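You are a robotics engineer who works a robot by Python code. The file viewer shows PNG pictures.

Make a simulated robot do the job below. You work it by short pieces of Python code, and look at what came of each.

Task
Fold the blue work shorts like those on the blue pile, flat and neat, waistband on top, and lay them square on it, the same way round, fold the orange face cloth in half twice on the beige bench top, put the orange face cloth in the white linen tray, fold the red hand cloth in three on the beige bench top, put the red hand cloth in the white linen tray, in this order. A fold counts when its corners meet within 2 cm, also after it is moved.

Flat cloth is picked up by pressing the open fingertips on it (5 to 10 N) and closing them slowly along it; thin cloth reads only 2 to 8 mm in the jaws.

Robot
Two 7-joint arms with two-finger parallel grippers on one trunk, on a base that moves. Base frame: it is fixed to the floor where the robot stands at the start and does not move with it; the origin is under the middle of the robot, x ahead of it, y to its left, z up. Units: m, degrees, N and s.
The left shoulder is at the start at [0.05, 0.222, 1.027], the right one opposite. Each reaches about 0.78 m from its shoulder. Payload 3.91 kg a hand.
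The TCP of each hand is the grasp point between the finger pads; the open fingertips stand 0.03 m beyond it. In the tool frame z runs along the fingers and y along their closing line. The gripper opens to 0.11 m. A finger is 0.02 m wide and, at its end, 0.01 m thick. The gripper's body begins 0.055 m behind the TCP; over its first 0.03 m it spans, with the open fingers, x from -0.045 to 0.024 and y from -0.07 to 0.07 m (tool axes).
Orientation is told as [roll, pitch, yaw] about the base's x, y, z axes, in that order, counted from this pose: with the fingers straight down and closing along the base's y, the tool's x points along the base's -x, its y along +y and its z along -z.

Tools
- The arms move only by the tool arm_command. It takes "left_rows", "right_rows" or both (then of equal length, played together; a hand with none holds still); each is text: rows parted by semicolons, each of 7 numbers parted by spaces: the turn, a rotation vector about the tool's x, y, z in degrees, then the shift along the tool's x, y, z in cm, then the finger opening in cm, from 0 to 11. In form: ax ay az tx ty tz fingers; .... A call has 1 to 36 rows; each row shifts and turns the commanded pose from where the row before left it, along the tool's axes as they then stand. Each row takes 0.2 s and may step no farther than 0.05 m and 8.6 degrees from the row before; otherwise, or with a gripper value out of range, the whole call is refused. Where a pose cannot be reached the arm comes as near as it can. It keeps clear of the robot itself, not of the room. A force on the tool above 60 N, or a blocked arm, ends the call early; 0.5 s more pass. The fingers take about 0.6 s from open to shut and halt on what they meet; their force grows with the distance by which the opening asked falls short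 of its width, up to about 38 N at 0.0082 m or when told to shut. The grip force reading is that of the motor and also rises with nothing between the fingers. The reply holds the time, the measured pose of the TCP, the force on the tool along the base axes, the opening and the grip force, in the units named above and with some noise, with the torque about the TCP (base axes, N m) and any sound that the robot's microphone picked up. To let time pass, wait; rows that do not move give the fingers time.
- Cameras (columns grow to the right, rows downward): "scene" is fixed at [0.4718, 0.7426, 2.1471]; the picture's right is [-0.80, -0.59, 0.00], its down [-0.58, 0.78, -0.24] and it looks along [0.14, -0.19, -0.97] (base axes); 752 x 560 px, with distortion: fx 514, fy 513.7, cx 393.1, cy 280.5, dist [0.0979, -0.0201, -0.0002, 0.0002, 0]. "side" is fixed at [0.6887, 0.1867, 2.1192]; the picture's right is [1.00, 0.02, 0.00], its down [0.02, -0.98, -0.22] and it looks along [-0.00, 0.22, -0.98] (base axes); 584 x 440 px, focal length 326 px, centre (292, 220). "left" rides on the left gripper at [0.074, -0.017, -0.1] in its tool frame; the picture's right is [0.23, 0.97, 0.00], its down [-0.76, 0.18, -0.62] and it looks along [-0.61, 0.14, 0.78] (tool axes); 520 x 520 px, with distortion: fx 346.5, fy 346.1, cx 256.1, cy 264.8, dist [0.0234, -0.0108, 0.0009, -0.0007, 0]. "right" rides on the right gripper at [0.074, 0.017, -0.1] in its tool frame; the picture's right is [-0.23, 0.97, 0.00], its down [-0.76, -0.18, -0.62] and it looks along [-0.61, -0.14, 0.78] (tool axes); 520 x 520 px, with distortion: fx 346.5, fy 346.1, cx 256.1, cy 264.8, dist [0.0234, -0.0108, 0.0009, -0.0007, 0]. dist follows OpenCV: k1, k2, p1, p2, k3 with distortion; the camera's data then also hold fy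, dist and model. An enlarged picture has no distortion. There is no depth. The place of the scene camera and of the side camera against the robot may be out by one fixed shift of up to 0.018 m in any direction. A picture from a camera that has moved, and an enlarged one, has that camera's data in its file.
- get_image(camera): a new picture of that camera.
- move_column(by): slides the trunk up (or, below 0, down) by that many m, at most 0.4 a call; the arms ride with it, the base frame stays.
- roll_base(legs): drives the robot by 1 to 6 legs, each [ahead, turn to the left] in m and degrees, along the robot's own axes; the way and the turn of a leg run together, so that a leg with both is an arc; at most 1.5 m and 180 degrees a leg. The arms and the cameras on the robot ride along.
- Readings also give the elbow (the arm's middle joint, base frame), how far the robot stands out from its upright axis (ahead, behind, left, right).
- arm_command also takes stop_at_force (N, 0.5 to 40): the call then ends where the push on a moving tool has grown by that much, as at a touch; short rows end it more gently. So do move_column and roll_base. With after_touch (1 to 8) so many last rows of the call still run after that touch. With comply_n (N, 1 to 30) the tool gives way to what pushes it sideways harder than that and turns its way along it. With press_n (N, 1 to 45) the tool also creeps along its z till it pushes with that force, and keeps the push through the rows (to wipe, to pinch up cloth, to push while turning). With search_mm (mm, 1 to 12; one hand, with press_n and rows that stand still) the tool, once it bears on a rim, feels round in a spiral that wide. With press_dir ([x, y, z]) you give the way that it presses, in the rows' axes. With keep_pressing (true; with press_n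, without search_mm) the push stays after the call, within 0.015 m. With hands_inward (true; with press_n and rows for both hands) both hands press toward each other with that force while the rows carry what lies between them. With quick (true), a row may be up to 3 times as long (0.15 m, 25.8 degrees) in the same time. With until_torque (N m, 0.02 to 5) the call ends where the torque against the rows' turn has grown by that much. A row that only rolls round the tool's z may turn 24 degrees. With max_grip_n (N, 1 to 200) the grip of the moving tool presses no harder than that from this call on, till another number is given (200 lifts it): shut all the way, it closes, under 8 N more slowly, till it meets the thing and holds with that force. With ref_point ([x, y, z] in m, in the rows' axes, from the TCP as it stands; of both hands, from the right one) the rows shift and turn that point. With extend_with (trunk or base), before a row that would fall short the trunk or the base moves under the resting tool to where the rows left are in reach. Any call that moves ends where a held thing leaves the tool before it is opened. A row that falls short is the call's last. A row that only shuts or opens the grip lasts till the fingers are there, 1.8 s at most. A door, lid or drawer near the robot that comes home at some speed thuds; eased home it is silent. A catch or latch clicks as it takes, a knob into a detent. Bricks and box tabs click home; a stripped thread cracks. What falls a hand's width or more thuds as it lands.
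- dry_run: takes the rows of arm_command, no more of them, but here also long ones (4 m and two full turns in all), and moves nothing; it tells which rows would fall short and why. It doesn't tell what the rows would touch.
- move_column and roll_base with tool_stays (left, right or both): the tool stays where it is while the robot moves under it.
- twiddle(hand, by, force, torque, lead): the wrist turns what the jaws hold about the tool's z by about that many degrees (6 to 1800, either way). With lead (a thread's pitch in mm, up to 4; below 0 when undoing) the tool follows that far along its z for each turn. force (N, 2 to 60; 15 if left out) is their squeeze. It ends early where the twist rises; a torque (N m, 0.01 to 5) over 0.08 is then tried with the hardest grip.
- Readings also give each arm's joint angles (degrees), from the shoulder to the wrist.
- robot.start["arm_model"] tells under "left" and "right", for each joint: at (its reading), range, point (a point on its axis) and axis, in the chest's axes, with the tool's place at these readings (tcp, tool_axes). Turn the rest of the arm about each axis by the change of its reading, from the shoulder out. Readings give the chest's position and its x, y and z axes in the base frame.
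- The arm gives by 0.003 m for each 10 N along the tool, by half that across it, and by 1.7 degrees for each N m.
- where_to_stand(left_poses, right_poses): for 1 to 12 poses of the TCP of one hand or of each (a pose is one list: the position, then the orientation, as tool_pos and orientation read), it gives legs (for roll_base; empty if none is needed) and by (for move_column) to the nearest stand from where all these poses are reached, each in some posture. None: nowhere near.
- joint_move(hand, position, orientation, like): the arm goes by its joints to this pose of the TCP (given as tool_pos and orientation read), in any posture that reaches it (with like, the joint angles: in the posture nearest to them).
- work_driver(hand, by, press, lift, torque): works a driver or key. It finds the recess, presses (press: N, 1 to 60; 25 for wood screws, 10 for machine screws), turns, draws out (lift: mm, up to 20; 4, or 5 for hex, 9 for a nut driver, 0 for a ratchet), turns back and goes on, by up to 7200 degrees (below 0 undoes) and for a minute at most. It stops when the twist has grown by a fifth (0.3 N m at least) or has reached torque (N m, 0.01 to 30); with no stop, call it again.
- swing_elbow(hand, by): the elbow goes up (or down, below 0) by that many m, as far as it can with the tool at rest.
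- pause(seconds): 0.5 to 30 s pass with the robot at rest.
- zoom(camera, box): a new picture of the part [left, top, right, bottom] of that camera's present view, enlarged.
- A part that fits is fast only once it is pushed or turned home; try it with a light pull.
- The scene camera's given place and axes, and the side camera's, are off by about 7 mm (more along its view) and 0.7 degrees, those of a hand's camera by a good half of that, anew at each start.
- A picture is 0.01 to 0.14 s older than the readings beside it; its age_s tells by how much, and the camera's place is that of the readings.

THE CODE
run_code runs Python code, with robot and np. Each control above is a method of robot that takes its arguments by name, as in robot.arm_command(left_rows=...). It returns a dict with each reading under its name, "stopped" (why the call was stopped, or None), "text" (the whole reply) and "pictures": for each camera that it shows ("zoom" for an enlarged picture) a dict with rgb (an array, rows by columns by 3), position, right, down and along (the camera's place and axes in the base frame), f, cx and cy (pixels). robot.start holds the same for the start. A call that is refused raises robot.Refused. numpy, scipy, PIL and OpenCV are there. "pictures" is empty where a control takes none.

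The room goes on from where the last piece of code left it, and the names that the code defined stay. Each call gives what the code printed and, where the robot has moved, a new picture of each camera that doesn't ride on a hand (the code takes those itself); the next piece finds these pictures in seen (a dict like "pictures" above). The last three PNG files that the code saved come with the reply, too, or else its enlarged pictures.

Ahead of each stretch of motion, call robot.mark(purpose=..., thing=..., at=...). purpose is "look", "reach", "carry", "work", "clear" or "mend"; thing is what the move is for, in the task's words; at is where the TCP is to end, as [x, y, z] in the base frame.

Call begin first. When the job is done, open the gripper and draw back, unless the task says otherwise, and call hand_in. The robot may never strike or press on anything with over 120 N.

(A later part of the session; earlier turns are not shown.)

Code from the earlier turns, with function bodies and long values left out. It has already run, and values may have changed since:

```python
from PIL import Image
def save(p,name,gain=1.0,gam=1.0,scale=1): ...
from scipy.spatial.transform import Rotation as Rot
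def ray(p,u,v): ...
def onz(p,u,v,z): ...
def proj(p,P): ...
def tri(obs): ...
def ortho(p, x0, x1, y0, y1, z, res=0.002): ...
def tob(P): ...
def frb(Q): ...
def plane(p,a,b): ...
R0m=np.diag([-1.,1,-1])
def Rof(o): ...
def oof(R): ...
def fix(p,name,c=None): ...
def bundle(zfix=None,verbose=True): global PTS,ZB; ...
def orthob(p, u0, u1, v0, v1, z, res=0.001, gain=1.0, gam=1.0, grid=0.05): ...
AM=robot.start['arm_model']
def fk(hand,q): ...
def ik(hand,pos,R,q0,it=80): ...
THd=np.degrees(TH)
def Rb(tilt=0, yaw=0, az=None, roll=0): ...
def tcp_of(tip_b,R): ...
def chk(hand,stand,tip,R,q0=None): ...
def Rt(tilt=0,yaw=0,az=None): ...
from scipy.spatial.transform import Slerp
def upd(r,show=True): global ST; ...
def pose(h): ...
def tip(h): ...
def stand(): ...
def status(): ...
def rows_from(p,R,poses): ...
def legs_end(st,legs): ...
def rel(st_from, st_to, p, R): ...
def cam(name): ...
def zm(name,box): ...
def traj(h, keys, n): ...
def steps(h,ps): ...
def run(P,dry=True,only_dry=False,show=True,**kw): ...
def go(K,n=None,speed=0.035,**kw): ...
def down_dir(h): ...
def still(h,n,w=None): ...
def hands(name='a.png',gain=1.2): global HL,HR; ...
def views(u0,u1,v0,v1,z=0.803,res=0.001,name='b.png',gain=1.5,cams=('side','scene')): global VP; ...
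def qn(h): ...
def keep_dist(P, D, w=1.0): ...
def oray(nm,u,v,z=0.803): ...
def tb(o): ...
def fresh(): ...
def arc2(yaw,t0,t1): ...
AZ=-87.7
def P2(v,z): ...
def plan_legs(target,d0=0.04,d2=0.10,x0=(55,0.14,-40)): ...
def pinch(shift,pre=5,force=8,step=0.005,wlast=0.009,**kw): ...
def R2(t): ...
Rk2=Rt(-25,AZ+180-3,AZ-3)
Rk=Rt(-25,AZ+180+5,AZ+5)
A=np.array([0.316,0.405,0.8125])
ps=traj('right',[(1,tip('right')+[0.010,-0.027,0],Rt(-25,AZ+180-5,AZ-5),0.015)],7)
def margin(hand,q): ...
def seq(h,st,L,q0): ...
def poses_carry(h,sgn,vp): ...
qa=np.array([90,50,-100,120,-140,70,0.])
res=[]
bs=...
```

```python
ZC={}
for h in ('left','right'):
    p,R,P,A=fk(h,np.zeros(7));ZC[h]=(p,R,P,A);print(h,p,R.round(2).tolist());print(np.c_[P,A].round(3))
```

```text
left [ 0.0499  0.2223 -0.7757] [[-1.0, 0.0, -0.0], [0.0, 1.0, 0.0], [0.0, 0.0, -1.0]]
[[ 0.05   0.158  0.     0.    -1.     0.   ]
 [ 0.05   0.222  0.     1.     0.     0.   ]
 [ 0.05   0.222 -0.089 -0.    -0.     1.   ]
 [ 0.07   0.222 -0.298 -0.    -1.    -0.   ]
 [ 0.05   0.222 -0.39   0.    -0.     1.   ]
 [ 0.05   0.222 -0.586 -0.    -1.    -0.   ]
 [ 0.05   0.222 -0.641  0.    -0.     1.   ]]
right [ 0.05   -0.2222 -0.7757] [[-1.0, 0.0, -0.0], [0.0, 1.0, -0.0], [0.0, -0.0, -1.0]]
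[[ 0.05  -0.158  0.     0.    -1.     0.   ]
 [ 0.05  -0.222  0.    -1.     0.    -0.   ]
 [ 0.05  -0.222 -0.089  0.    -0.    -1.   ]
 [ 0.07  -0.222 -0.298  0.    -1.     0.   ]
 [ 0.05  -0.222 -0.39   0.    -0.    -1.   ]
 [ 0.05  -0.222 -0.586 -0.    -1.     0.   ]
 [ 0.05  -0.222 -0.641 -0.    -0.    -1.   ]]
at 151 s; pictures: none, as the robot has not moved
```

```python
LO,HI=np.array(AM['left']['range']).T
PSI=np.radians(np.arange(0,360,5))
_q4=np.radians(np.linspace(8,150,600))
_w=np.c_[0.02-0.02*np.cos(_q4)+0.288*np.sin(_q4),0*_q4,-0.298-0.02*np.sin(_q4)-0.288*np.cos(_q4)];_d=np.linalg.norm(_w,axis=1)
def wrap(a): return (a+180)%360-180
def allik(h,st,tp,R):
    s=1 if h=='left' else -1
    u,v,hd,z=st;C=frb([u,v,z]);Rc=Rot.from_euler('z',hd+THd,degrees=True).as_matrix()
    Rl=Rc.T@R;W=Rc.T@(frb(tp)-C)-0.22*Rl[:,2]-[0.05,s*0.2222,0];d=np.linalg.norm(W)
    if d>_d[0] or d<_d[-1]: return None
    q4=np.interp(-d,-_d,_q4);w=np.array([np.interp(q4,_q4,_w[:,i]) for i in range(3)])
    a=W/d;b=w/np.linalg.norm(w)
    def fr(a,ref):
        y=np.cross(ref,a);y/=np.linalg.norm(y);return np.array([a,y,np.cross(a,y)]).T
    Rs=Rot.from_rotvec(PSI[:,None]*a)*Rot.from_matrix(fr(a,[0,0,1.])@fr(b,[0,1.,0]).T)
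    e=Rs.as_euler('YXZ',degrees=True)
    Rw=(Rs*Rot.from_euler('y',-q4)).inv()*Rot.from_matrix(Rl@R0m)
    f=Rw.as_euler('ZYZ',degrees=True);out=[]
    for e_ in (e,np.c_[e[:,0]+180,180-e[:,1],e[:,2]+180]):
      for f_ in (f,np.c_[f[:,0]+180,-f[:,1],f[:,2]+180]):
        q=np.c_[wrap(-e_[:,0]),wrap(s*e_[:,1]),wrap(s*e_[:,2]),np.full(len(e),np.degrees(q4)),wrap(s*f_[:,0]),-f_[:,1],wrap(s*f_[:,2])];out.append(q)
    Q=np.concatenate(out);el=tob((Rs.apply([0.02,0,-0.298])+[0.05,s*0.2222,0])@Rc.T+C);el=np.tile(el,(4,1))
    m=np.minimum(Q-LO,HI-Q);m[:,3]=np.minimum(Q[:,3]-18,146-Q[:,3]);m=m.min(1)
    m=np.where((el[:,2]<0.9)&(el[:,0]>-0.07),-50,m)
    return Q,m,el
import warnings;warnings.simplefilter('ignore')
def best_path(h,items,q0=None,jump=28):
    # items: (stand, tip, R); widest-margin continuous posture path
    val=None;back=[];Qs=[]
    for st,tp,R in items:
        r_=allik(h,st,tp,R)
        if r_ is None: return -99,None
        Q,m,el=r_;k=m>-12;Q,m=Q[k],m[k]
        if len(Q)==0: return -50,None
        if val is None:
            val=m if q0 is None else np.where(np.abs(Q-q0).max(1)<jump,m,-60)
        else:
            D=np.abs(Q[:,None]-Qs[-1][None]).max(2);c=np.where(D<jump,val[None]-D*0.01,-60)
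            back.append(c.argmax(1));val=np.minimum(c.max(1),m)
        Qs.append(Q)
    i=val.argmax();best=val[i];path=[Qs[-1][i]]
    for b,Q in zip(back[::-1],Qs[-2::-1]): i=b[i];path.append(Q[i])
    return best,np.array(path[::-1]).round()
def dense(keys,n=5):
    out=[keys[0]]
    for (a,Ra),(b,Rb_) in zip(keys[:-1],keys[1:]):
        sl=Slerp([0,1],Rot.from_matrix([Ra,Rb_]))
        for i in range(1,n+1): out.append((np.array(a)+(np.array(b)-a)*i/n,sl(i/n).as_matrix()))
    return out
Q,m,el=allik('right',stand(),tip('right'),pose('right')[1]);print(Q[np.abs(Q-qn('right')).max(1).argmin()].round(),qn('right'))
Q,m,el=allik('left',stand(),tip('left'),pose('left')[1]);print(Q[np.abs(Q-qn('left')).max(1).argmin()].round(),qn('left'))
import time;t0=time.time()
res=[]
for u in (-0.38,-0.43,-0.48):
 for v in (0.92,1.0,1.06):
  for hd in (0,10):
   for z in (1.03,1.12):
    sc_=[]
    for h in('left','right'):
        sc_.append([round(float(best_path(h,[((u,v,hd,z),a,R) for a,R in dense(poses_carry(h,s_,1.0),4)],jump=35)[0])) for s_ in(1,-1)])
    res.append((min(max(x) for x in sc_),u,v,hd,z,sc_))
res.sort(reverse=True)
for r_ in res[:14]: print(r_)
print(time.time()-t0)
```

```text
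[  91.   81. -108.   63.  -56.   77.  -97.] [92.4, 81.0, -110.1, 63.5, -55.2, 76.4, -97.6]
[111.  69. -93. 104. -92.  85.  36.] [113.2, 68.3, -95.2, 103.9, -91.9, 84.3, 35.6]
(8, -0.48, 1.06, 10, 1.12, [[8, 5], [8, 8]])
(5, -0.43, 1.06, 0, 1.12, [[8, 4], [5, 5]])
(3, -0.48, 1.06, 10, 1.03, [[7, 6], [3, 3]])
(0, -0.43, 1.06, 0, 1.03, [[5, 4], [0, 0]])
(-1, -0.43, 1.06, 10, 1.12, [[10, 8], [-1, -1]])
(-4, -0.38, 1.06, 0, 1.12, [[0, 0], [-4, -4]])
(-4, -0.43, 1.0, 10, 1.12, [[14, 9], [-4, -4]])
(-6, -0.43, 1.06, 10, 1.03, [[7, 5], [-6, -6]])
(-60, -0.38, 0.92, 0, 1.12, [[1, 1], [-60, -60]])
(-60, -0.43, 1.0, 0, 1.12, [[8, 5], [-60, -60]])
(-60, -0.43, 1.0, 0, 1.03, [[8, 0], [-60, -60]])
(-60, -0.43, 0.92, 10, 1.12, [[18, 12], [-60, -60]])
(-60, -0.48, 1.06, 0, 1.12, [[16, 10], [-60, -60]])
(-60, -0.48, 1.0, 10, 1.12, [[19, 14], [-60, -60]])
2.925079107284546
at 151 s; pictures: none, as the robot has not moved
```

```python
for name,sl,us,vs,hs in(('B',slice(2,5),(-0.24,-0.28,-0.32,-0.36),(0.84,0.88,0.92),(15,25,35)),('A',slice(0,2),(-0.42,-0.46,-0.5),(0.72,0.78,0.84),(-5,5,15,25))):
  res=[]
  for u in us:
   for v in vs:
    for hd in hs:
     for z in (1.085,1.16):
      sc_=[[round(float(best_path(h,[((u,v,hd,z),a,R) for a,R in dense(poses_carry(h,s_,0.98)[sl],4)],jump=35)[0])) for s_ in(1,-1)] for h in('left','right')]
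      res.append((min(max(x) for x in sc_),u,v,hd,z,sc_))
  res.sort(reverse=True);print(name)
  for r_ in res[:14]: print(r_)
```

```text
B
(23, -0.36, 0.92, 35, 1.16, [[30, 30], [22, 23]])
(23, -0.36, 0.92, 25, 1.16, [[38, 38], [21, 23]])
(23, -0.36, 0.92, 15, 1.16, [[30, 30], [17, 23]])
(22, -0.36, 0.88, 35, 1.16, [[28, 28], [19, 22]])
(21, -0.36, 0.88, 25, 1.16, [[42, 42], [18, 21]])
(20, -0.36, 0.92, 25, 1.085, [[29, 29], [20, 20]])
(19, -0.32, 0.92, 25, 1.16, [[30, 30], [19, 19]])
(19, -0.32, 0.92, 15, 1.16, [[23, 23], [16, 19]])
(19, -0.36, 0.92, 15, 1.085, [[21, 21], [18, 19]])
(19, -0.36, 0.88, 25, 1.085, [[33, 33], [19, 19]])
(19, -0.36, 0.84, 25, 1.16, [[41, 41], [14, 19]])
(18, -0.32, 0.92, 25, 1.085, [[22, 22], [18, 18]])
(18, -0.32, 0.88, 25, 1.16, [[34, 34], [16, 18]])
(18, -0.32, 0.84, 35, 1.16, [[39, 39], [16, 18]])
A
(28, -0.5, 0.78, 5, 1.16, [[28, 28], [18, 29]])
(27, -0.5, 0.72, 5, 1.16, [[27, 27], [18, 27]])
(25, -0.5, 0.84, 5, 1.16, [[31, 26], [21, 25]])
(23, -0.5, 0.78, 5, 1.085, [[23, 23], [15, 24]])
(22, -0.5, 0.84, -5, 1.16, [[22, 22], [26, 34]])
(22, -0.5, 0.78, 15, 1.16, [[37, 32], [17, 22]])
(21, -0.5, 0.72, 5, 1.085, [[21, 21], [15, 21]])
(20, -0.5, 0.72, 15, 1.16, [[36, 36], [17, 20]])
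(19, -0.46, 0.78, 5, 1.16, [[19, 19], [18, 21]])
(19, -0.5, 0.84, 5, 1.085, [[27, 22], [17, 19]])
(19, -0.5, 0.78, -5, 1.16, [[19, 19], [24, 32]])
(19, -0.5, 0.72, -5, 1.16, [[19, 19], [17, 21]])
(18, -0.46, 0.84, 5, 1.16, [[23, 22], [17, 18]])
(18, -0.46, 0.72, 5, 1.16, [[18, 18], [17, 19]])
at 151 s; pictures: none, as the robot has not moved
```

```python
C0=np.array([0.205,0.49,0.822])
robot.mark(purpose='reach',thing='blue work shorts',at=list(tcp_of(C0,Rt(0,0))))
L=[(C0,Rt(0,0)),([0.22,0.60,0.812],Rt(0,25)),([0.225,0.72,0.812],Rt(0,65)),([0.20,0.81,0.812],Rt(0,90.7)),([0.084,0.84,0.812],Rt(0,90.7))]
print(best_path('right',[(stand(),a,R) for a,R in dense(L,3)]))
go({'right':[(0.2,[0.32,0.382,0.845],Rt(-22,75,AZ),0.02),(0.8,C0+[0.005,-0.005,0.035],Rt(0,0),0.08),(1,C0,Rt(0,0),0.08)]},speed=0.04)
run({'right':still('right',6)},dry=False,press_n=8)
hands();views(-0.03,0.45,0.28,0.7,res=0.0006)
```

```text
(np.float64(22.0042973312232), array([[  83.,   92.,  -93.,  122.,  -95.,   82.,   45.],
       [  89.,   85.,  -99.,  123.,  -96.,   82.,   44.],
       [  88.,   79.,  -99.,  123.,  -96.,   81.,   43.],
       [  88.,   71.,  -99.,  122.,  -96.,   81.,   41.],
       [  88.,   64.,  -99.,  121.,  -96.,   81.,   34.],
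       [  89.,   56.,  -99.,  118.,  -96.,   81.,   26.],
       [  95.,   47., -106.,  115.,  -93.,   77.,   17.],
       [  94.,   41., -106.,  113.,  -92.,   77.,   13.],
       [  94.,   35., -105.,  112.,  -92.,   77.,    8.],
       [  93.,   30., -104.,  109.,  -91.,   77.,    3.],
       [  89.,   28., -100.,  115.,  -95.,   81.,   11.],
       [  85.,   25.,  -96.,  119.,  -98.,   85.,   19.],
       [  80.,   20.,  -93.,  123., -101.,   90.,   27.]]))
t 155.5 stand [-0.198  0.79  14.5    1.086]
  left tip [0.1924 1.2454 1.0075] ori [-0.1, 24.1, -149.9] F [1.2, 0.9, 0.2] w 0.0591 g 0.0 q [113  68 -95 104 -92  84  36] el [-0.16  1.31  1.14]
  right tip [0.2053 0.4883 0.8178] ori [0.4, 0.1, -164.2] F [-1.5, 1.7, 2.7] w 0.0805 g 0.2 q [  92   92 -102  122  -96   82   45] el [-0.01  0.3   1.08]
t 157.1 stand [-0.198  0.79  14.5    1.086]
  left tip [0.1923 1.2454 1.0075] ori [-0.1, 24.1, -149.9] F [1.2, 0.9, 0.2] w 0.0591 g 0.0 q [113  68 -95 104 -92  84  36] el [-0.16  1.31  1.14]
  right tip [0.2053 0.4884 0.8103] ori [0.4, 0.2, -164.2] F [-0.4, -0.9, 3.6] w 0.0803 g 0.0 q [  91   92 -103  122  -97   80   45] el [-0.01  0.3   1.08]
at 157 s; pictures: scene, side, a.png, b.png
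```

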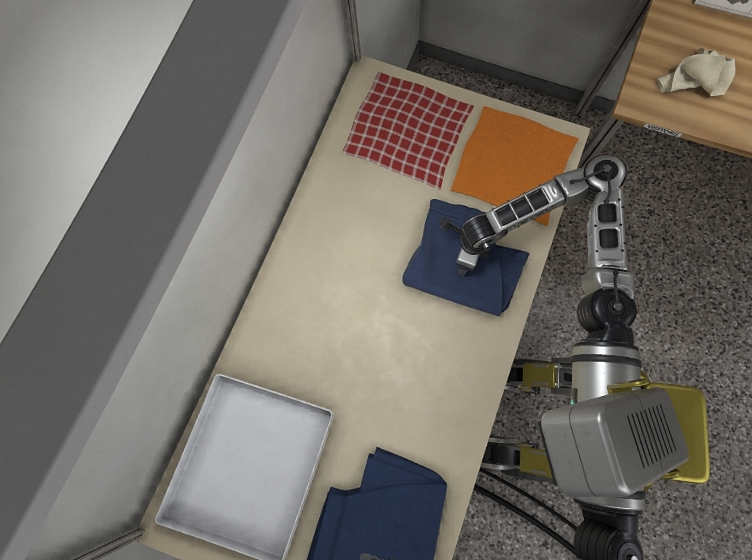

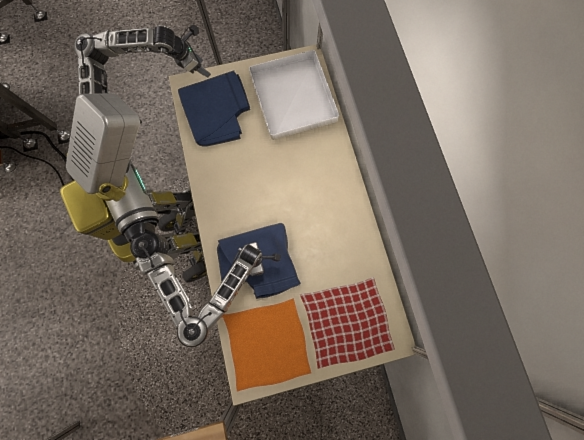

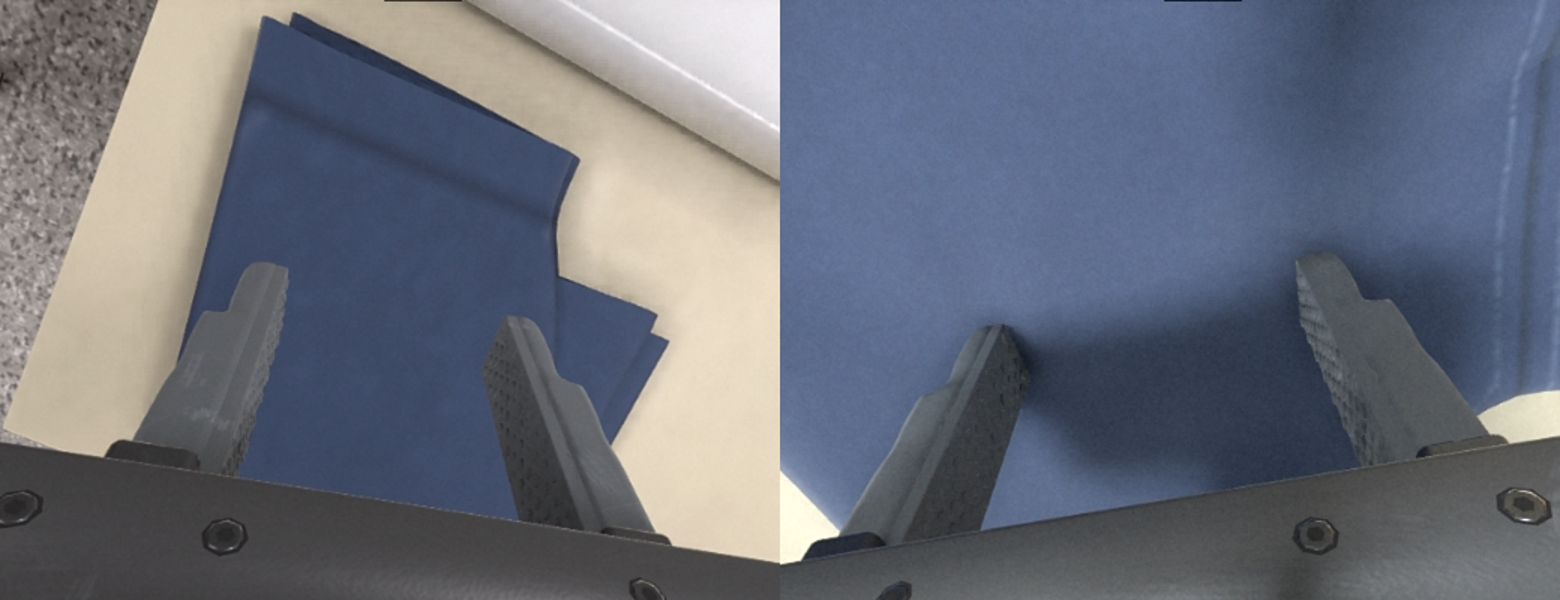

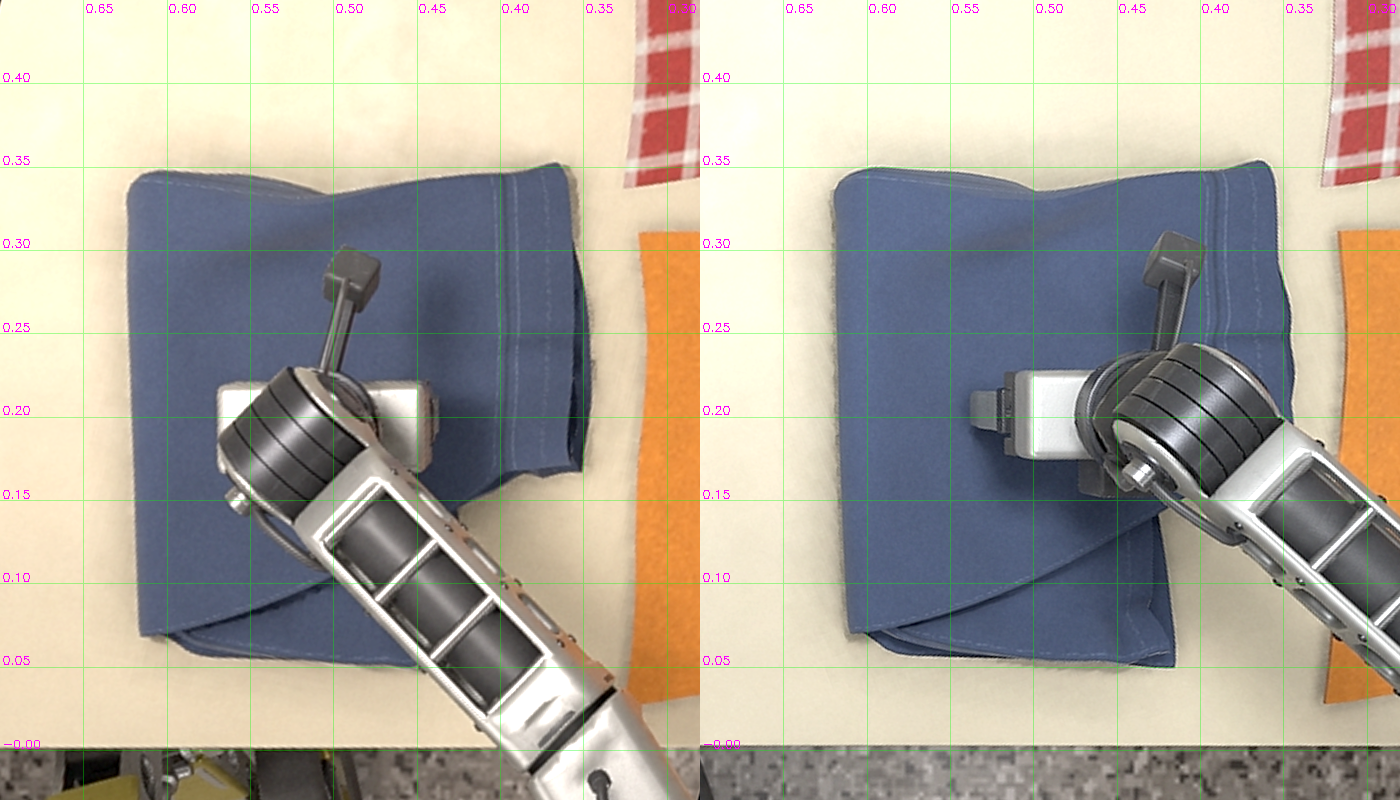

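```python
z=tip('right')[2]
robot.mark(purpose='carry',thing='blue work shorts',at=list(tcp_of([0.084,0.84,z],Rt(0,90.7))))
ps=still('right',2)+traj('right',[(1,[0.221,0.61,z],Rt(0,29),0.08)],9)
run({'right':ps},press_n=8)
hands();views(-0.05,0.45,0.36,1.06,res=0.001)
```

```text
t 159.7 stand [-0.198  0.79  14.5    1.086]
  left tip [0.192  1.2454 1.0077] ori [-0.1, 24.2, -149.9] F [1.0, 1.0, 0.3] w 0.0591 g 0.0 q [113  68 -95 104 -92  84  36] el [-0.16  1.31  1.14]
  right tip [0.2214 0.6088 0.809 ] ori [0.5, -0.3, -136.0] F [-0.7, -4.5, 8.3] w 0.0803 g 0.1 q [  89   70 -101  122  -97   81   39] el [0.1  0.36 1.08]
at 160 s; pictures: scene, side, a.png, b.png
```

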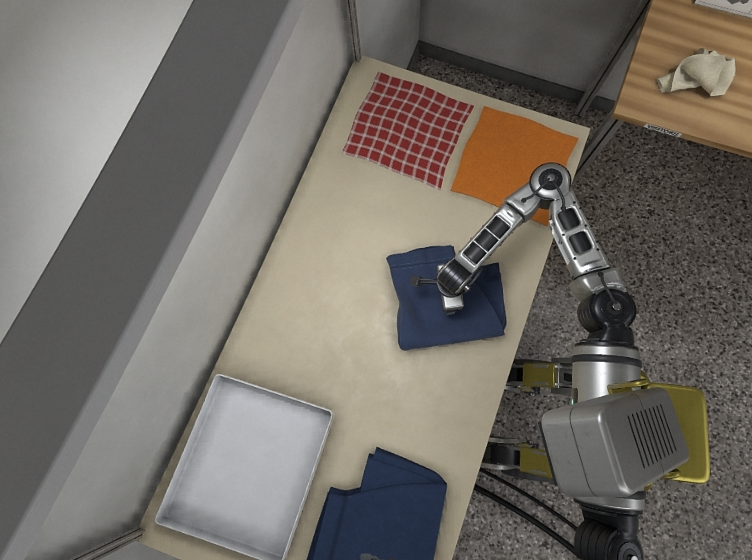

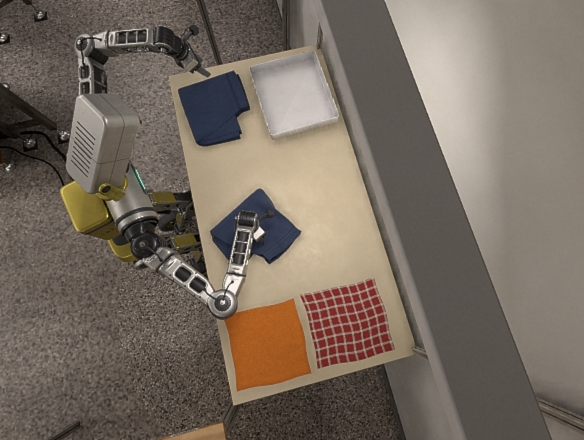

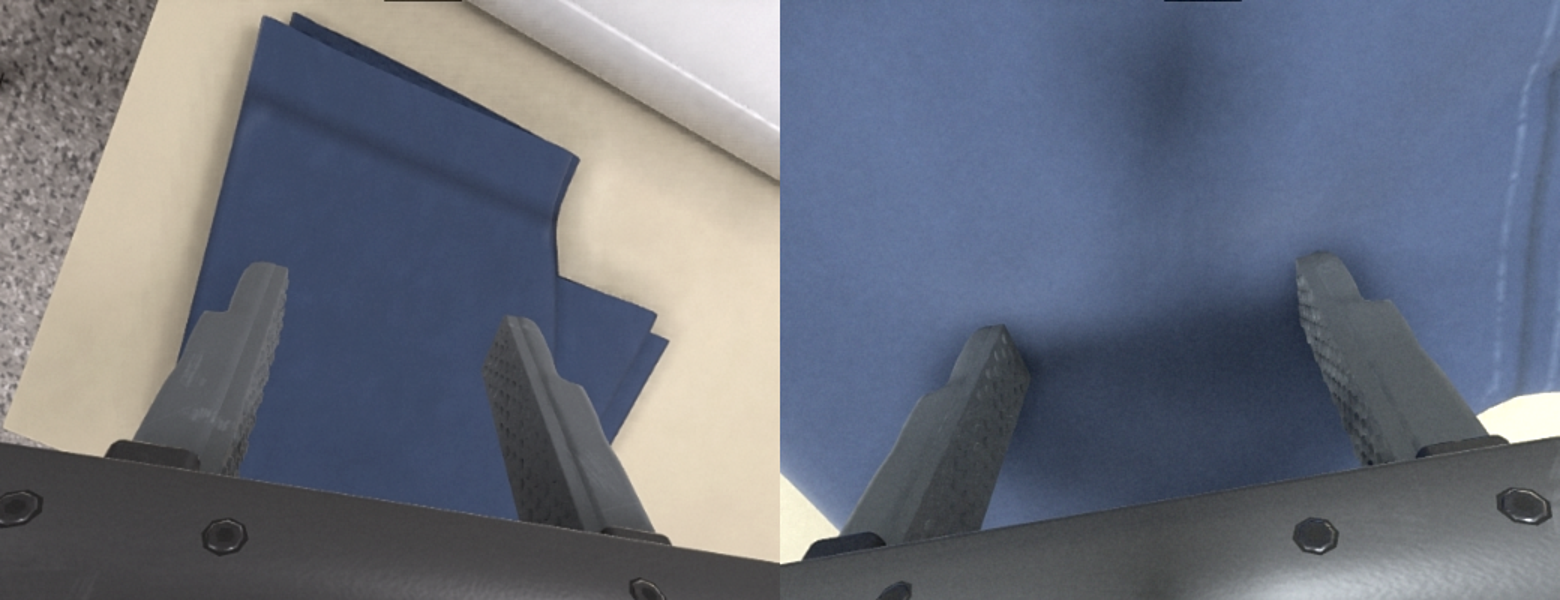

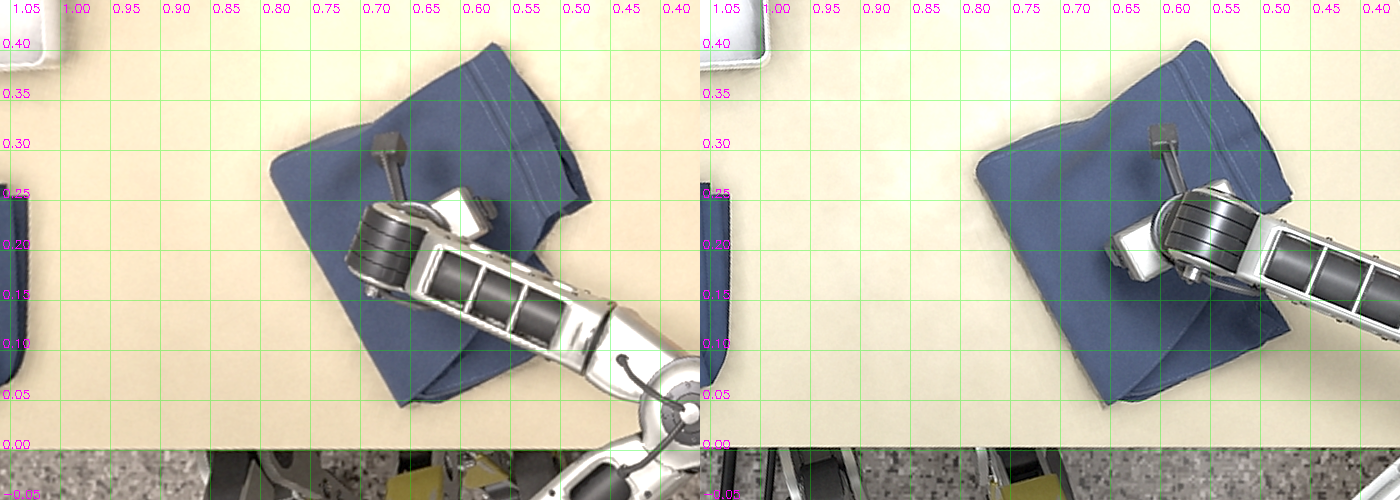

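```python
z=tip('right')[2]
ps=traj('right',[(0.3,[0.225,0.72,z],Rt(0,66),0.08),(0.6,[0.195,0.805,z],Rt(0,90.7),0.08),(1,[0.084,0.83,z],Rt(0,90.7),0.08)],22)
run({'right':ps},press_n=8)
hands();views(-0.1,0.4,0.6,1.1,res=0.0007)
```

```text
t 164.8 stand [-0.198  0.79  14.5    1.086]
  left tip [0.1922 1.2454 1.0076] ori [-0.1, 24.1, -149.9] F [1.0, 0.9, 0.4] w 0.0591 g 0.1 q [113  68 -95 104 -92  84  36] el [-0.16  1.31  1.14]
  right tip [0.0848 0.8314 0.809 ] ori [0.3, 0.4, -73.9] F [3.1, 1.5, 8.1] w 0.0803 g 0.1 q [  85   22  -98  125 -100   85   28] el [0.2  0.57 1.06]
at 165 s; pictures: scene, side, a.png, b.png
```

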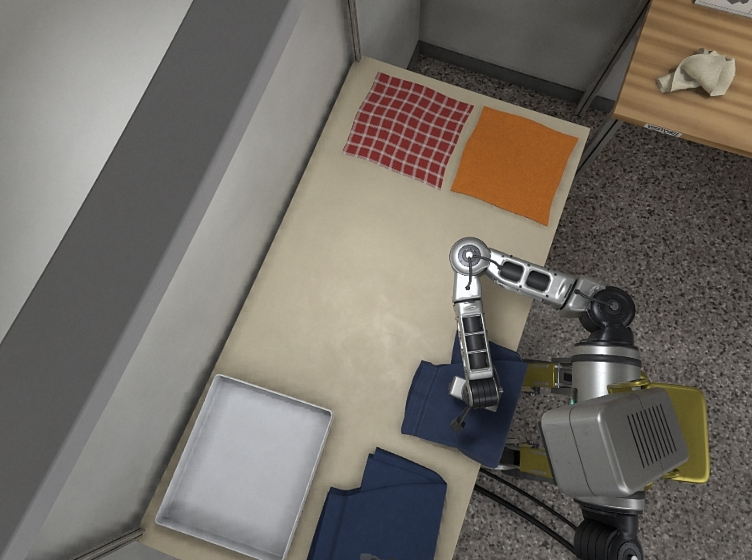

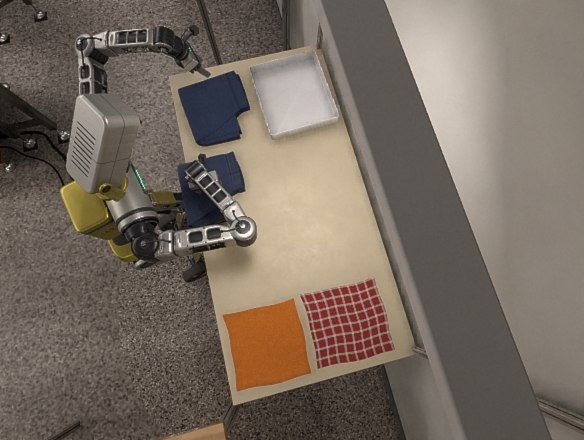

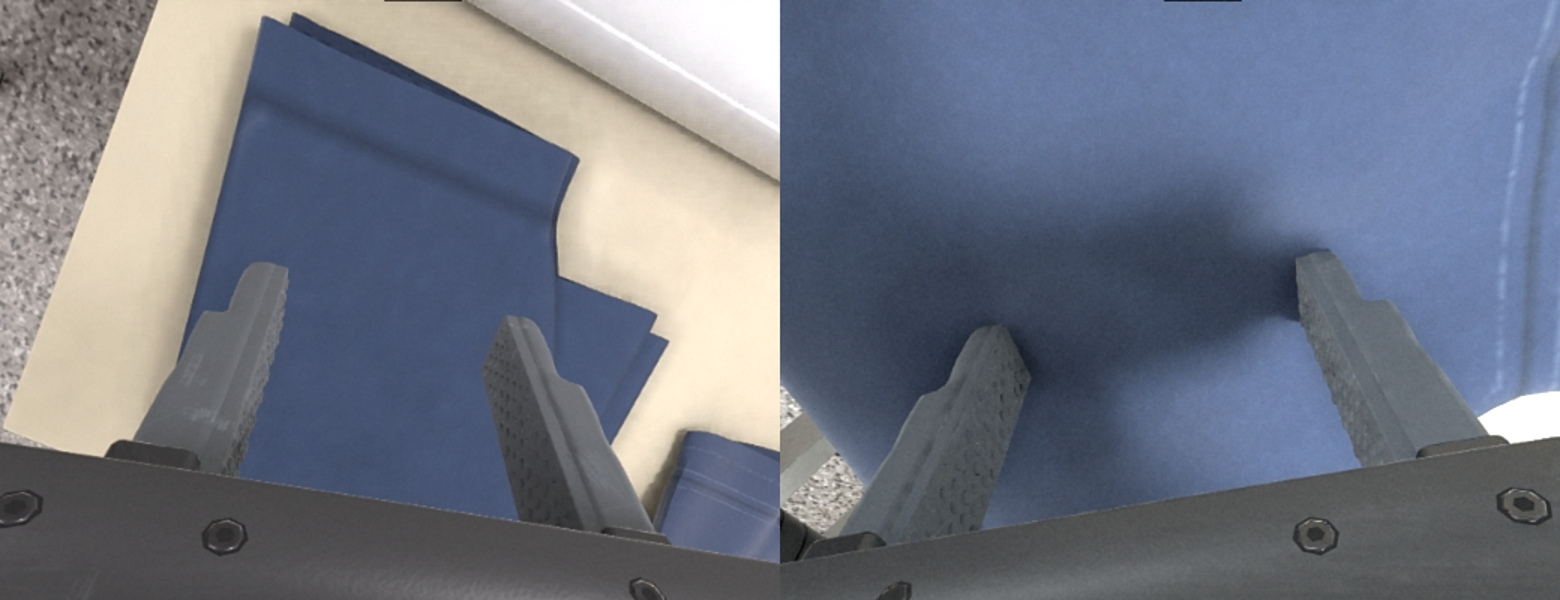

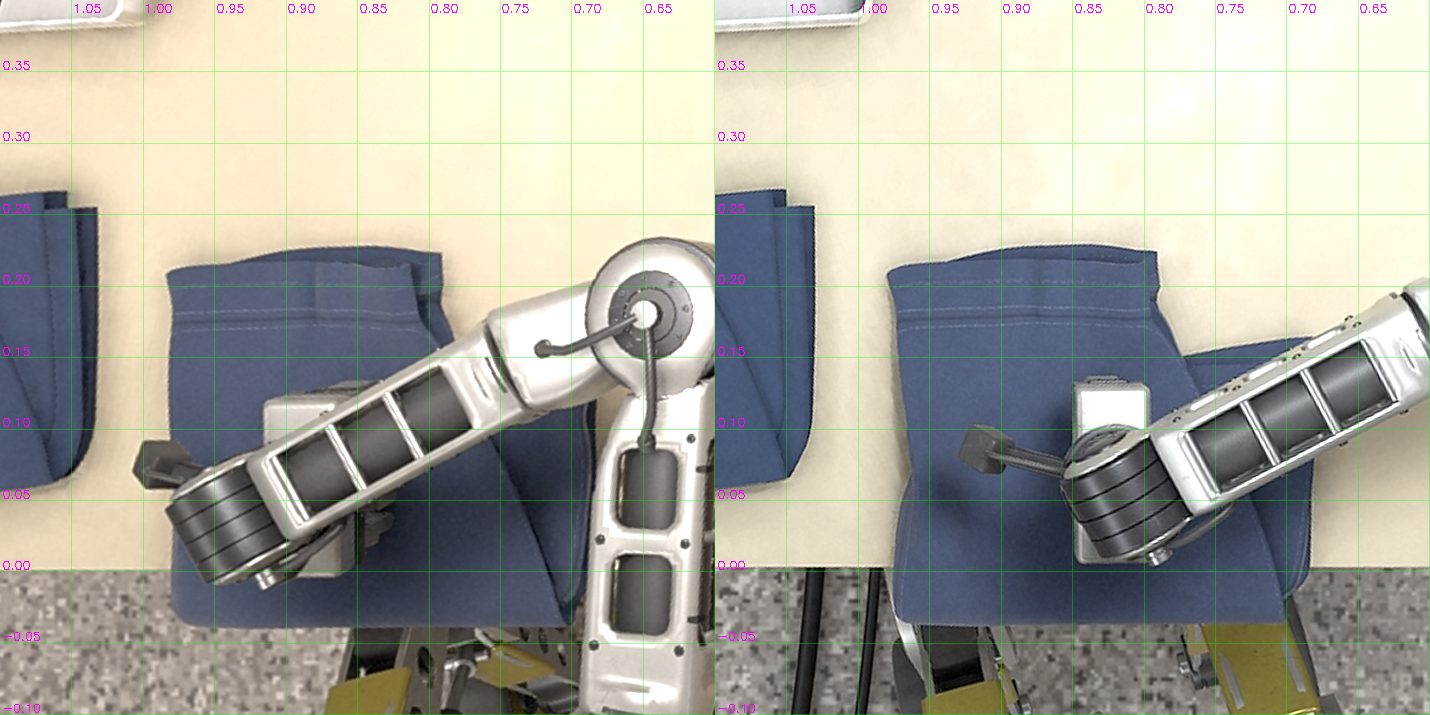

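```python
RE=Rt(72,90,0)
robot.mark(purpose='reach',thing='blue work shorts',at=list(tcp_of([-0.005,0.74,0.815],RE)))
r=upd(robot.move_column(by=0.075));assert not r['stopped']
r=upd(robot.roll_base(legs=[[-0.30,-2]]));assert not r['stopped']
views(-0.1,0.4,0.6,1.1,res=0.0007)
PRE={'left':np.array([-0.075,0.935,0.838]),'right':np.array([-0.075,0.74,0.838])}
for h in PRE:
    print(h,best_path(h,[(stand(),a,R) for a,R in dense([(tip(h),pose(h)[1]),(PRE[h],RE),(PRE[h]+[0.07,0,-0.023],RE)],5)],q0=np.array(qn(h)),jump=40))
```

```text
t 166.8 stand [-0.198  0.79  14.5    1.163]
  left tip [0.1925 1.2456 1.0818] ori [-0.1, 24.1, -149.9] F [0.5, 0.1, -0.9] w 0.0591 g 0.1 q [112  68 -94 104 -92  84  36] el [-0.16  1.31  1.21]
  right tip [0.0832 0.8305 0.8799] ori [-0.2, 0.3, -74.0] F [0.0, -0.3, 0.4] w 0.0805 g 0.2 q [  84   22  -98  125 -101   84   28] el [0.2  0.57 1.13]
t 169.2 stand [-0.495  0.717 12.8    1.163]
  left tip [-0.0887  1.1582  1.0828] ori [-0.1, 24.2, -151.9] F [0.5, 0.7, -0.4] w 0.0591 g 0.1 q [112  68 -94 104 -92  84  36] el [-0.44  1.23  1.21]
  right tip [-0.2125  0.7475  0.8808] ori [-0.1, 0.3, -76.0] F [0.7, 0.6, 0.2] w 0.0805 g 0.1 q [  84   22  -98  125 -100   84   28] el [-0.1   0.48  1.13]
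left (np.float64(3.674275275407948), array([[  90.,   67.,  -67.,  104.,  -99.,   93.,   35.],
       [  53.,   65.,  -34.,  116., -109.,   87.,   53.],
       [  22.,   37.,   -2.,  126., -133.,   95.,   56.],
       [   5.,   19.,    2.,  131., -149.,   81.,   59.],
       [  -8.,  -18.,   10.,  129., -160.,   65.,   39.],
       [ -21.,  -16.,   -1.,  119., -159.,   32.,   51.],
       [ -18.,  -17.,   -1.,  116., -159.,   31.,   51.],
       [ -15.,  -17.,   -1.,  113., -160.,   31.,   51.],
       [ -13.,  -17.,   -0.,  110., -160.,   30.,   51.],
       [ -10.,  -17.,    1.,  106., -160.,   29.,   51.],
       [  -7.,  -18.,    1.,  103., -160.,   29.,   51.]]))
right (np.float64(0.513251331037651), array([[  74.,   23.,  -89.,  125., -105.,   93.,   26.],
       [  82.,   20., -101.,  128., -116.,   91.,   34.],
       [  88.,   14., -113.,  129., -128.,   92.,   45.],
       [  92.,    5., -125.,  127., -138.,   96.,   55.],
       [  88.,   -1., -134.,  121., -148.,  104.,   61.],
       [  83.,   -6., -143.,  112., -157.,  112.,   65.],
       [  82.,   -3., -142.,  110., -160.,  110.,   62.],
       [  84.,   -5., -145.,  108., -158.,  106.,   64.],
       [  83.,   -3., -144.,  105., -160.,  104.,   62.],
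       [  83.,   -1., -144.,  103., -162.,  102.,   61.],
       [  84.,   -3., -146.,  101., -160.,   98.,   63.]]))
at 169 s; pictures: scene, side, b.png
```

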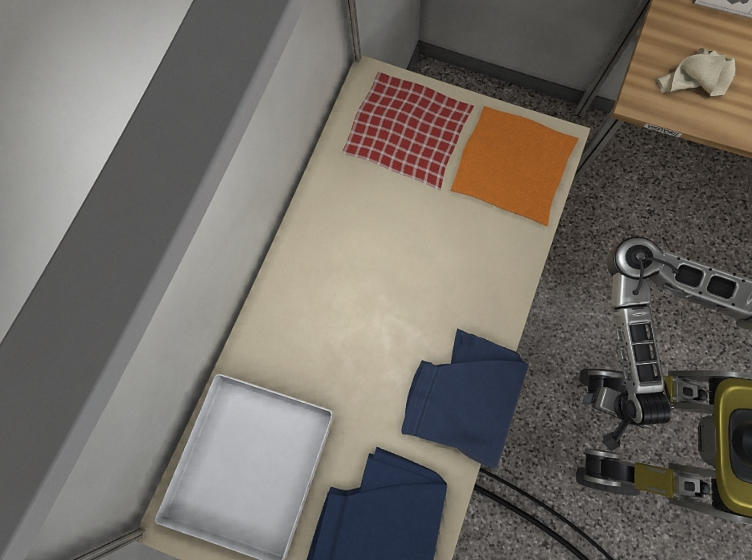

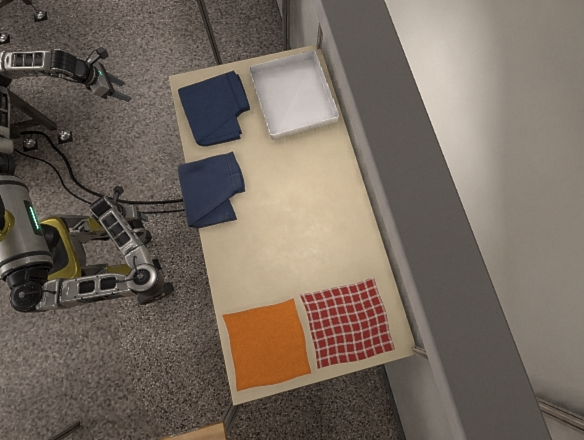

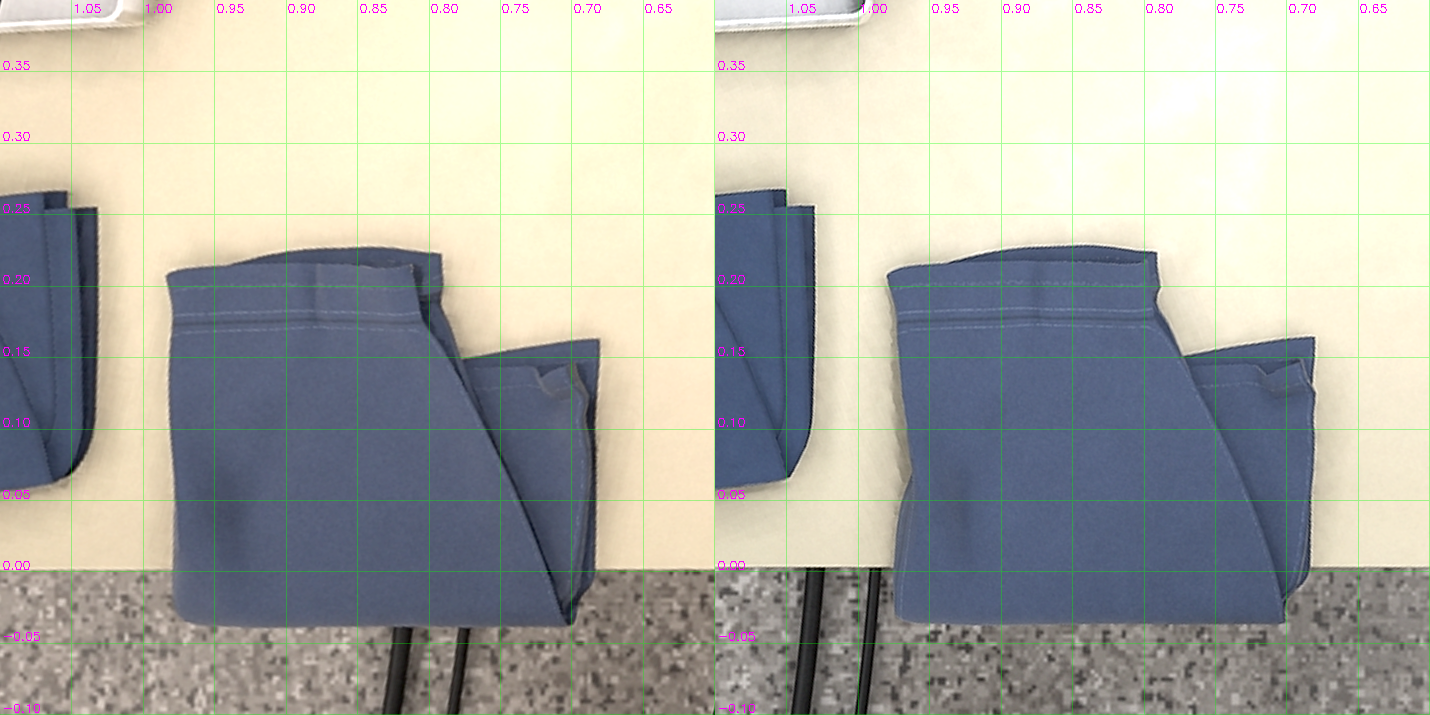

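```python
SA=stand();SB=(-0.35,0.86,30,SA[3])
def carry_items(h,s_,t0=72,t1=60):
    v0={'left':0.935,'right':0.74}[h];u1,v1={'left':(0.075,1.288),'right':(0.098,1.094)}[h]
    A_=dense([([-0.075,v0,0.838],Rt(t0,90*s_,0)),([-0.005,v0,0.815],Rt(t0,90*s_,0)),([0.05,v0+0.02,1.08],Rt(t1,90*s_,0))],4)
    p,R=rel(SA,SB,frb(A_[-1][0]),A_[-1][1])
    B_=dense([(tob(p),R),([u1+0.19,v1+0.022,1.07],Rt(t1,7+90*s_,7)),([u1+0.1,v1+0.012,0.97],Rt(t1,7+90*s_,7)),([u1,v1,0.848],Rt(t1,7+90*s_,7)),([u1-0.06,v1-0.007,0.85],Rt(t1,7+90*s_,7))],4)
    return [(SA,a,R) for a,R in A_]+[(SB,a,R) for a,R in B_[1:]]
BP={}
for h in('left','right'):
    for s_ in(1,-1):
        m,pth=best_path(h,carry_items(h,s_),jump=30);BP[h,s_]=pth;print(h,s_,m);print(pth[::2].astype(int))
```

```text
left 1 25.29292605020074
[[ -7  28 -34 119 -30 -37 -38]
 [ -1  25 -35 111 -29 -35 -38]
 [  5  22 -36 103 -28 -33 -38]
 [ 29  31 -42 117   2 -61 -46]
 [ 50  24 -34 113  23 -85 -58]
 [ 53  10 -24  89  22 -74 -79]
 [ 67   5 -25  56  31 -57 -93]
 [ 54  10 -24  73  29 -60 -90]
 [ 44  20 -30  85  32 -55 -83]
 [ 35  30 -36  94  30 -47 -75]
 [ 26  39 -42  99  24 -37 -65]
 [ 19  41 -37 105  23 -37 -66]
 [ 12  43 -31 111  23 -38 -67]]
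left -1 25.292926050200737
[[ -7  28 -34 119 -30 -37 142]
 [ -1  25 -35 111 -29 -35 142]
 [  5  22 -36 103 -28 -33 142]
 [ 29  31 -42 117   2 -61 134]
 [ 50  24 -34 113  23 -85 122]
 [ 53  10 -24  89  22 -74 101]
 [ 67   5 -25  56  31 -57  87]
 [ 54  10 -24  73  29 -60  90]
 [ 44  20 -30  85  32 -55  97]
 [ 35  30 -36  94  30 -47 105]
 [ 26  39 -42  99  24 -37 115]
 [ 19  41 -37 105  23 -37 114]
 [ 12  43 -31 111  23 -38 113]]
right 1 10.12607327472365
[[  1  12 -58 112 119  77 -17]
 [  8  15 -59 107 125  77 -13]
 [  9  12 -53 101 126  70 -13]
 [ 15   0 -39 115 140  82 -47]
 [ 39 -12 -30 113 149 103 -64]
 [ 48  -9 -29  95 153  96 -54]
 [ 57 -11 -25  72 152  86 -47]
 [ 47 -11 -31  82 148  89 -44]
 [ 37 -10 -37  88 144  90 -39]
 [ 28  -8 -44  91 140  90 -31]
 [ 21  -6 -53  90 136  89 -20]
 [ 20  -6 -57  93 134  93 -19]
 [ 18  -6 -61  95 133  97 -17]]
right -1 13.725249049724304
[[   1   12  -58  112  -61  -77  -17]
 [  11   16  -63  107  -53  -80  -10]
 [  58   19 -112  101  -15  -99   28]
 [  90   19 -116  115   19  -99   30]
 [  97   24  -92  113   37  -99    7]
 [  81   18  -75   95   21  -99  -10]
 [  70    4  -53   72    0  -92  -27]
 [  59    4  -53   82   -9  -96  -25]
 [  52    4  -58   88  -13  -99  -20]
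 [  45    4  -66   91  -18 -100  -12]
 [  33    1  -67   90  -30  -98   -9]
 [  26   -2  -63   93  -38  -98  -13]
 [  22   -4  -64   95  -43 -100  -15]]
at 169 s; pictures: none, as the robot has not moved
```

```python
def tip_from_q(h,q,st=None):
    u,v,hd,z=st or stand();C=frb([u,v,z]);Rc=Rot.from_euler('z',hd+THd,degrees=True).as_matrix()
    p,R,P,A=fk(h,q);return tob(Rc@(p+0.03*R[:,2])+C),tob(Rc@P[5]+C),tob(Rc@P[3]+C)
def nearq(h,tp,R,q,st=None):
    Q,m,el=allik(h,st or stand(),tp,R);c=np.linalg.norm(Q-q,axis=1)+np.where(m<8,500,0);return Q[c.argmin()]
RE={'left':Rt(72,90,0),'right':Rt(72,-90,0)}
PRE={'left':np.array([-0.10,0.935,0.85]),'right':np.array([-0.10,0.74,0.85])}
QL={}
for h,s_ in(('left',1),('right',-1)):
    QL[h]=nearq(h,PRE[h],RE[h],BP[h,s_][0]+[15,0,-15,0,10,0,0]);print(h,QL[h].round())
    for f in np.linspace(0,1,9): print('  ',*[x.round(3) for x in tip_from_q(h,np.array(qn(h))*(1-f)+QL[h]*f)])
```

```text
left [ -9.  34. -37. 125. -34. -41. -32.]
   [-0.088  1.158  1.083] [-0.177  1.138  1.283] [-0.439  1.234  1.21 ]
   [-0.059  1.051  1.033] [-0.153  1.103  1.225] [-0.41   1.229  1.183]
   [-0.055  0.946  1.005] [-0.145  1.069  1.164] [-0.388  1.222  1.143]
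   [-0.062  0.863  1.002] [-0.15   1.036  1.106] [-0.379  1.211  1.096]
   [-0.064  0.815  1.013] [-0.167  1.006  1.053] [-0.385  1.195  1.045]
   [-0.057  0.808  1.018] [-0.194  0.98   1.008] [-0.407  1.175  0.996]
   [-0.047  0.836  0.996] [-0.228  0.959  0.971] [-0.444  1.15   0.953]
   [-0.055  0.884  0.937] [-0.266  0.944  0.941] [-0.493  1.122  0.923]
   [-0.1    0.935  0.85 ] [-0.309  0.935  0.918] [-0.552  1.091  0.909]
right [  9.  17. -70. 115. -57. -90. -12.]
   [-0.212  0.747  0.881] [-0.212  0.746  1.101] [-0.102  0.481  1.132]
   [-0.299  0.822  0.886] [-0.218  0.75   1.078] [-0.11   0.483  1.087]
   [-0.352  0.889  0.937] [-0.225  0.753  1.055] [-0.125  0.483  1.044]
   [-0.352  0.939  1.005] [-0.234  0.755  1.032] [-0.147  0.481  1.004]
   [-0.3    0.962  1.058] [-0.245  0.755  1.009] [-0.175  0.478  0.967]
   [-0.215  0.953  1.069] [-0.257  0.754  0.986] [-0.208  0.474  0.935]
   [-0.133  0.91   1.027] [-0.272  0.751  0.963] [-0.246  0.468  0.91 ]
   [-0.088  0.835  0.945] [-0.289  0.746  0.94 ] [-0.287  0.462  0.89 ]
   [-0.1   0.74  0.85] [-0.309  0.74   0.918] [-0.332  0.455  0.877]
at 169 s; pictures: none, as the robot has not moved
```

```python
for h in('right','left'):
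    robot.mark(purpose='reach',thing='blue work shorts',at=list(tcp_of(PRE[h],RE[h])))
    r=upd(robot.joint_move(hand=h,position=list(tcp_of(PRE[h],RE[h])),orientation=list(oof(RE[h])),like=[float(x) for x in QL[h]]))
    assert not r['stopped']
def hands_rot(name='a.png',gain=1.3,kl=1,kr=3):
    global HL,HR
    HL=cam('left');HR=cam('right')
    Image.fromarray((np.clip(np.hstack([np.rot90(HL['rgb'][:400],kl),np.rot90(HR['rgb'][:400],kr)])/255*gain,0,1)**0.8*255).astype(np.uint8)).resize((1400,910),Image.BICUBIC).save(name)
hands_rot()
```

```text
t 173.6 stand [-0.495  0.717 12.8    1.163]
  left tip [-0.089   1.158   1.0827] ori [-0.1, 24.1, -151.9] F [0.4, 0.7, 0.0] w 0.0591 g 0.0 q [112  68 -94 104 -92  84  36] el [-0.44  1.23  1.21]
  right tip [-0.1006  0.74    0.8494] ori [-72.1, -0.1, 105.3] F [1.5, 0.9, 2.1] w 0.0805 g 0.1 q [  7  16 -68 115 -59 -89 -13] el [-0.34  0.46  0.88]
t 178.8 stand [-0.495  0.717 12.8    1.163]
  left tip [-0.0995  0.9348  0.8505] ori [72.1, 0.2, -74.6] F [3.5, 0.0, -1.5] w 0.0591 g 0.0 q [ -9  33 -37 124 -34 -41 -32] el [-0.55  1.09  0.91]
  right tip [-0.1006  0.7399  0.8501] ori [-72.2, -0.1, 105.4] F [0.5, 1.5, 1.9] w 0.0805 g 0.0 q [  7  16 -69 115 -59 -89 -13] el [-0.34  0.46  0.88]
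at 179 s; pictures: scene, side, a.png
```

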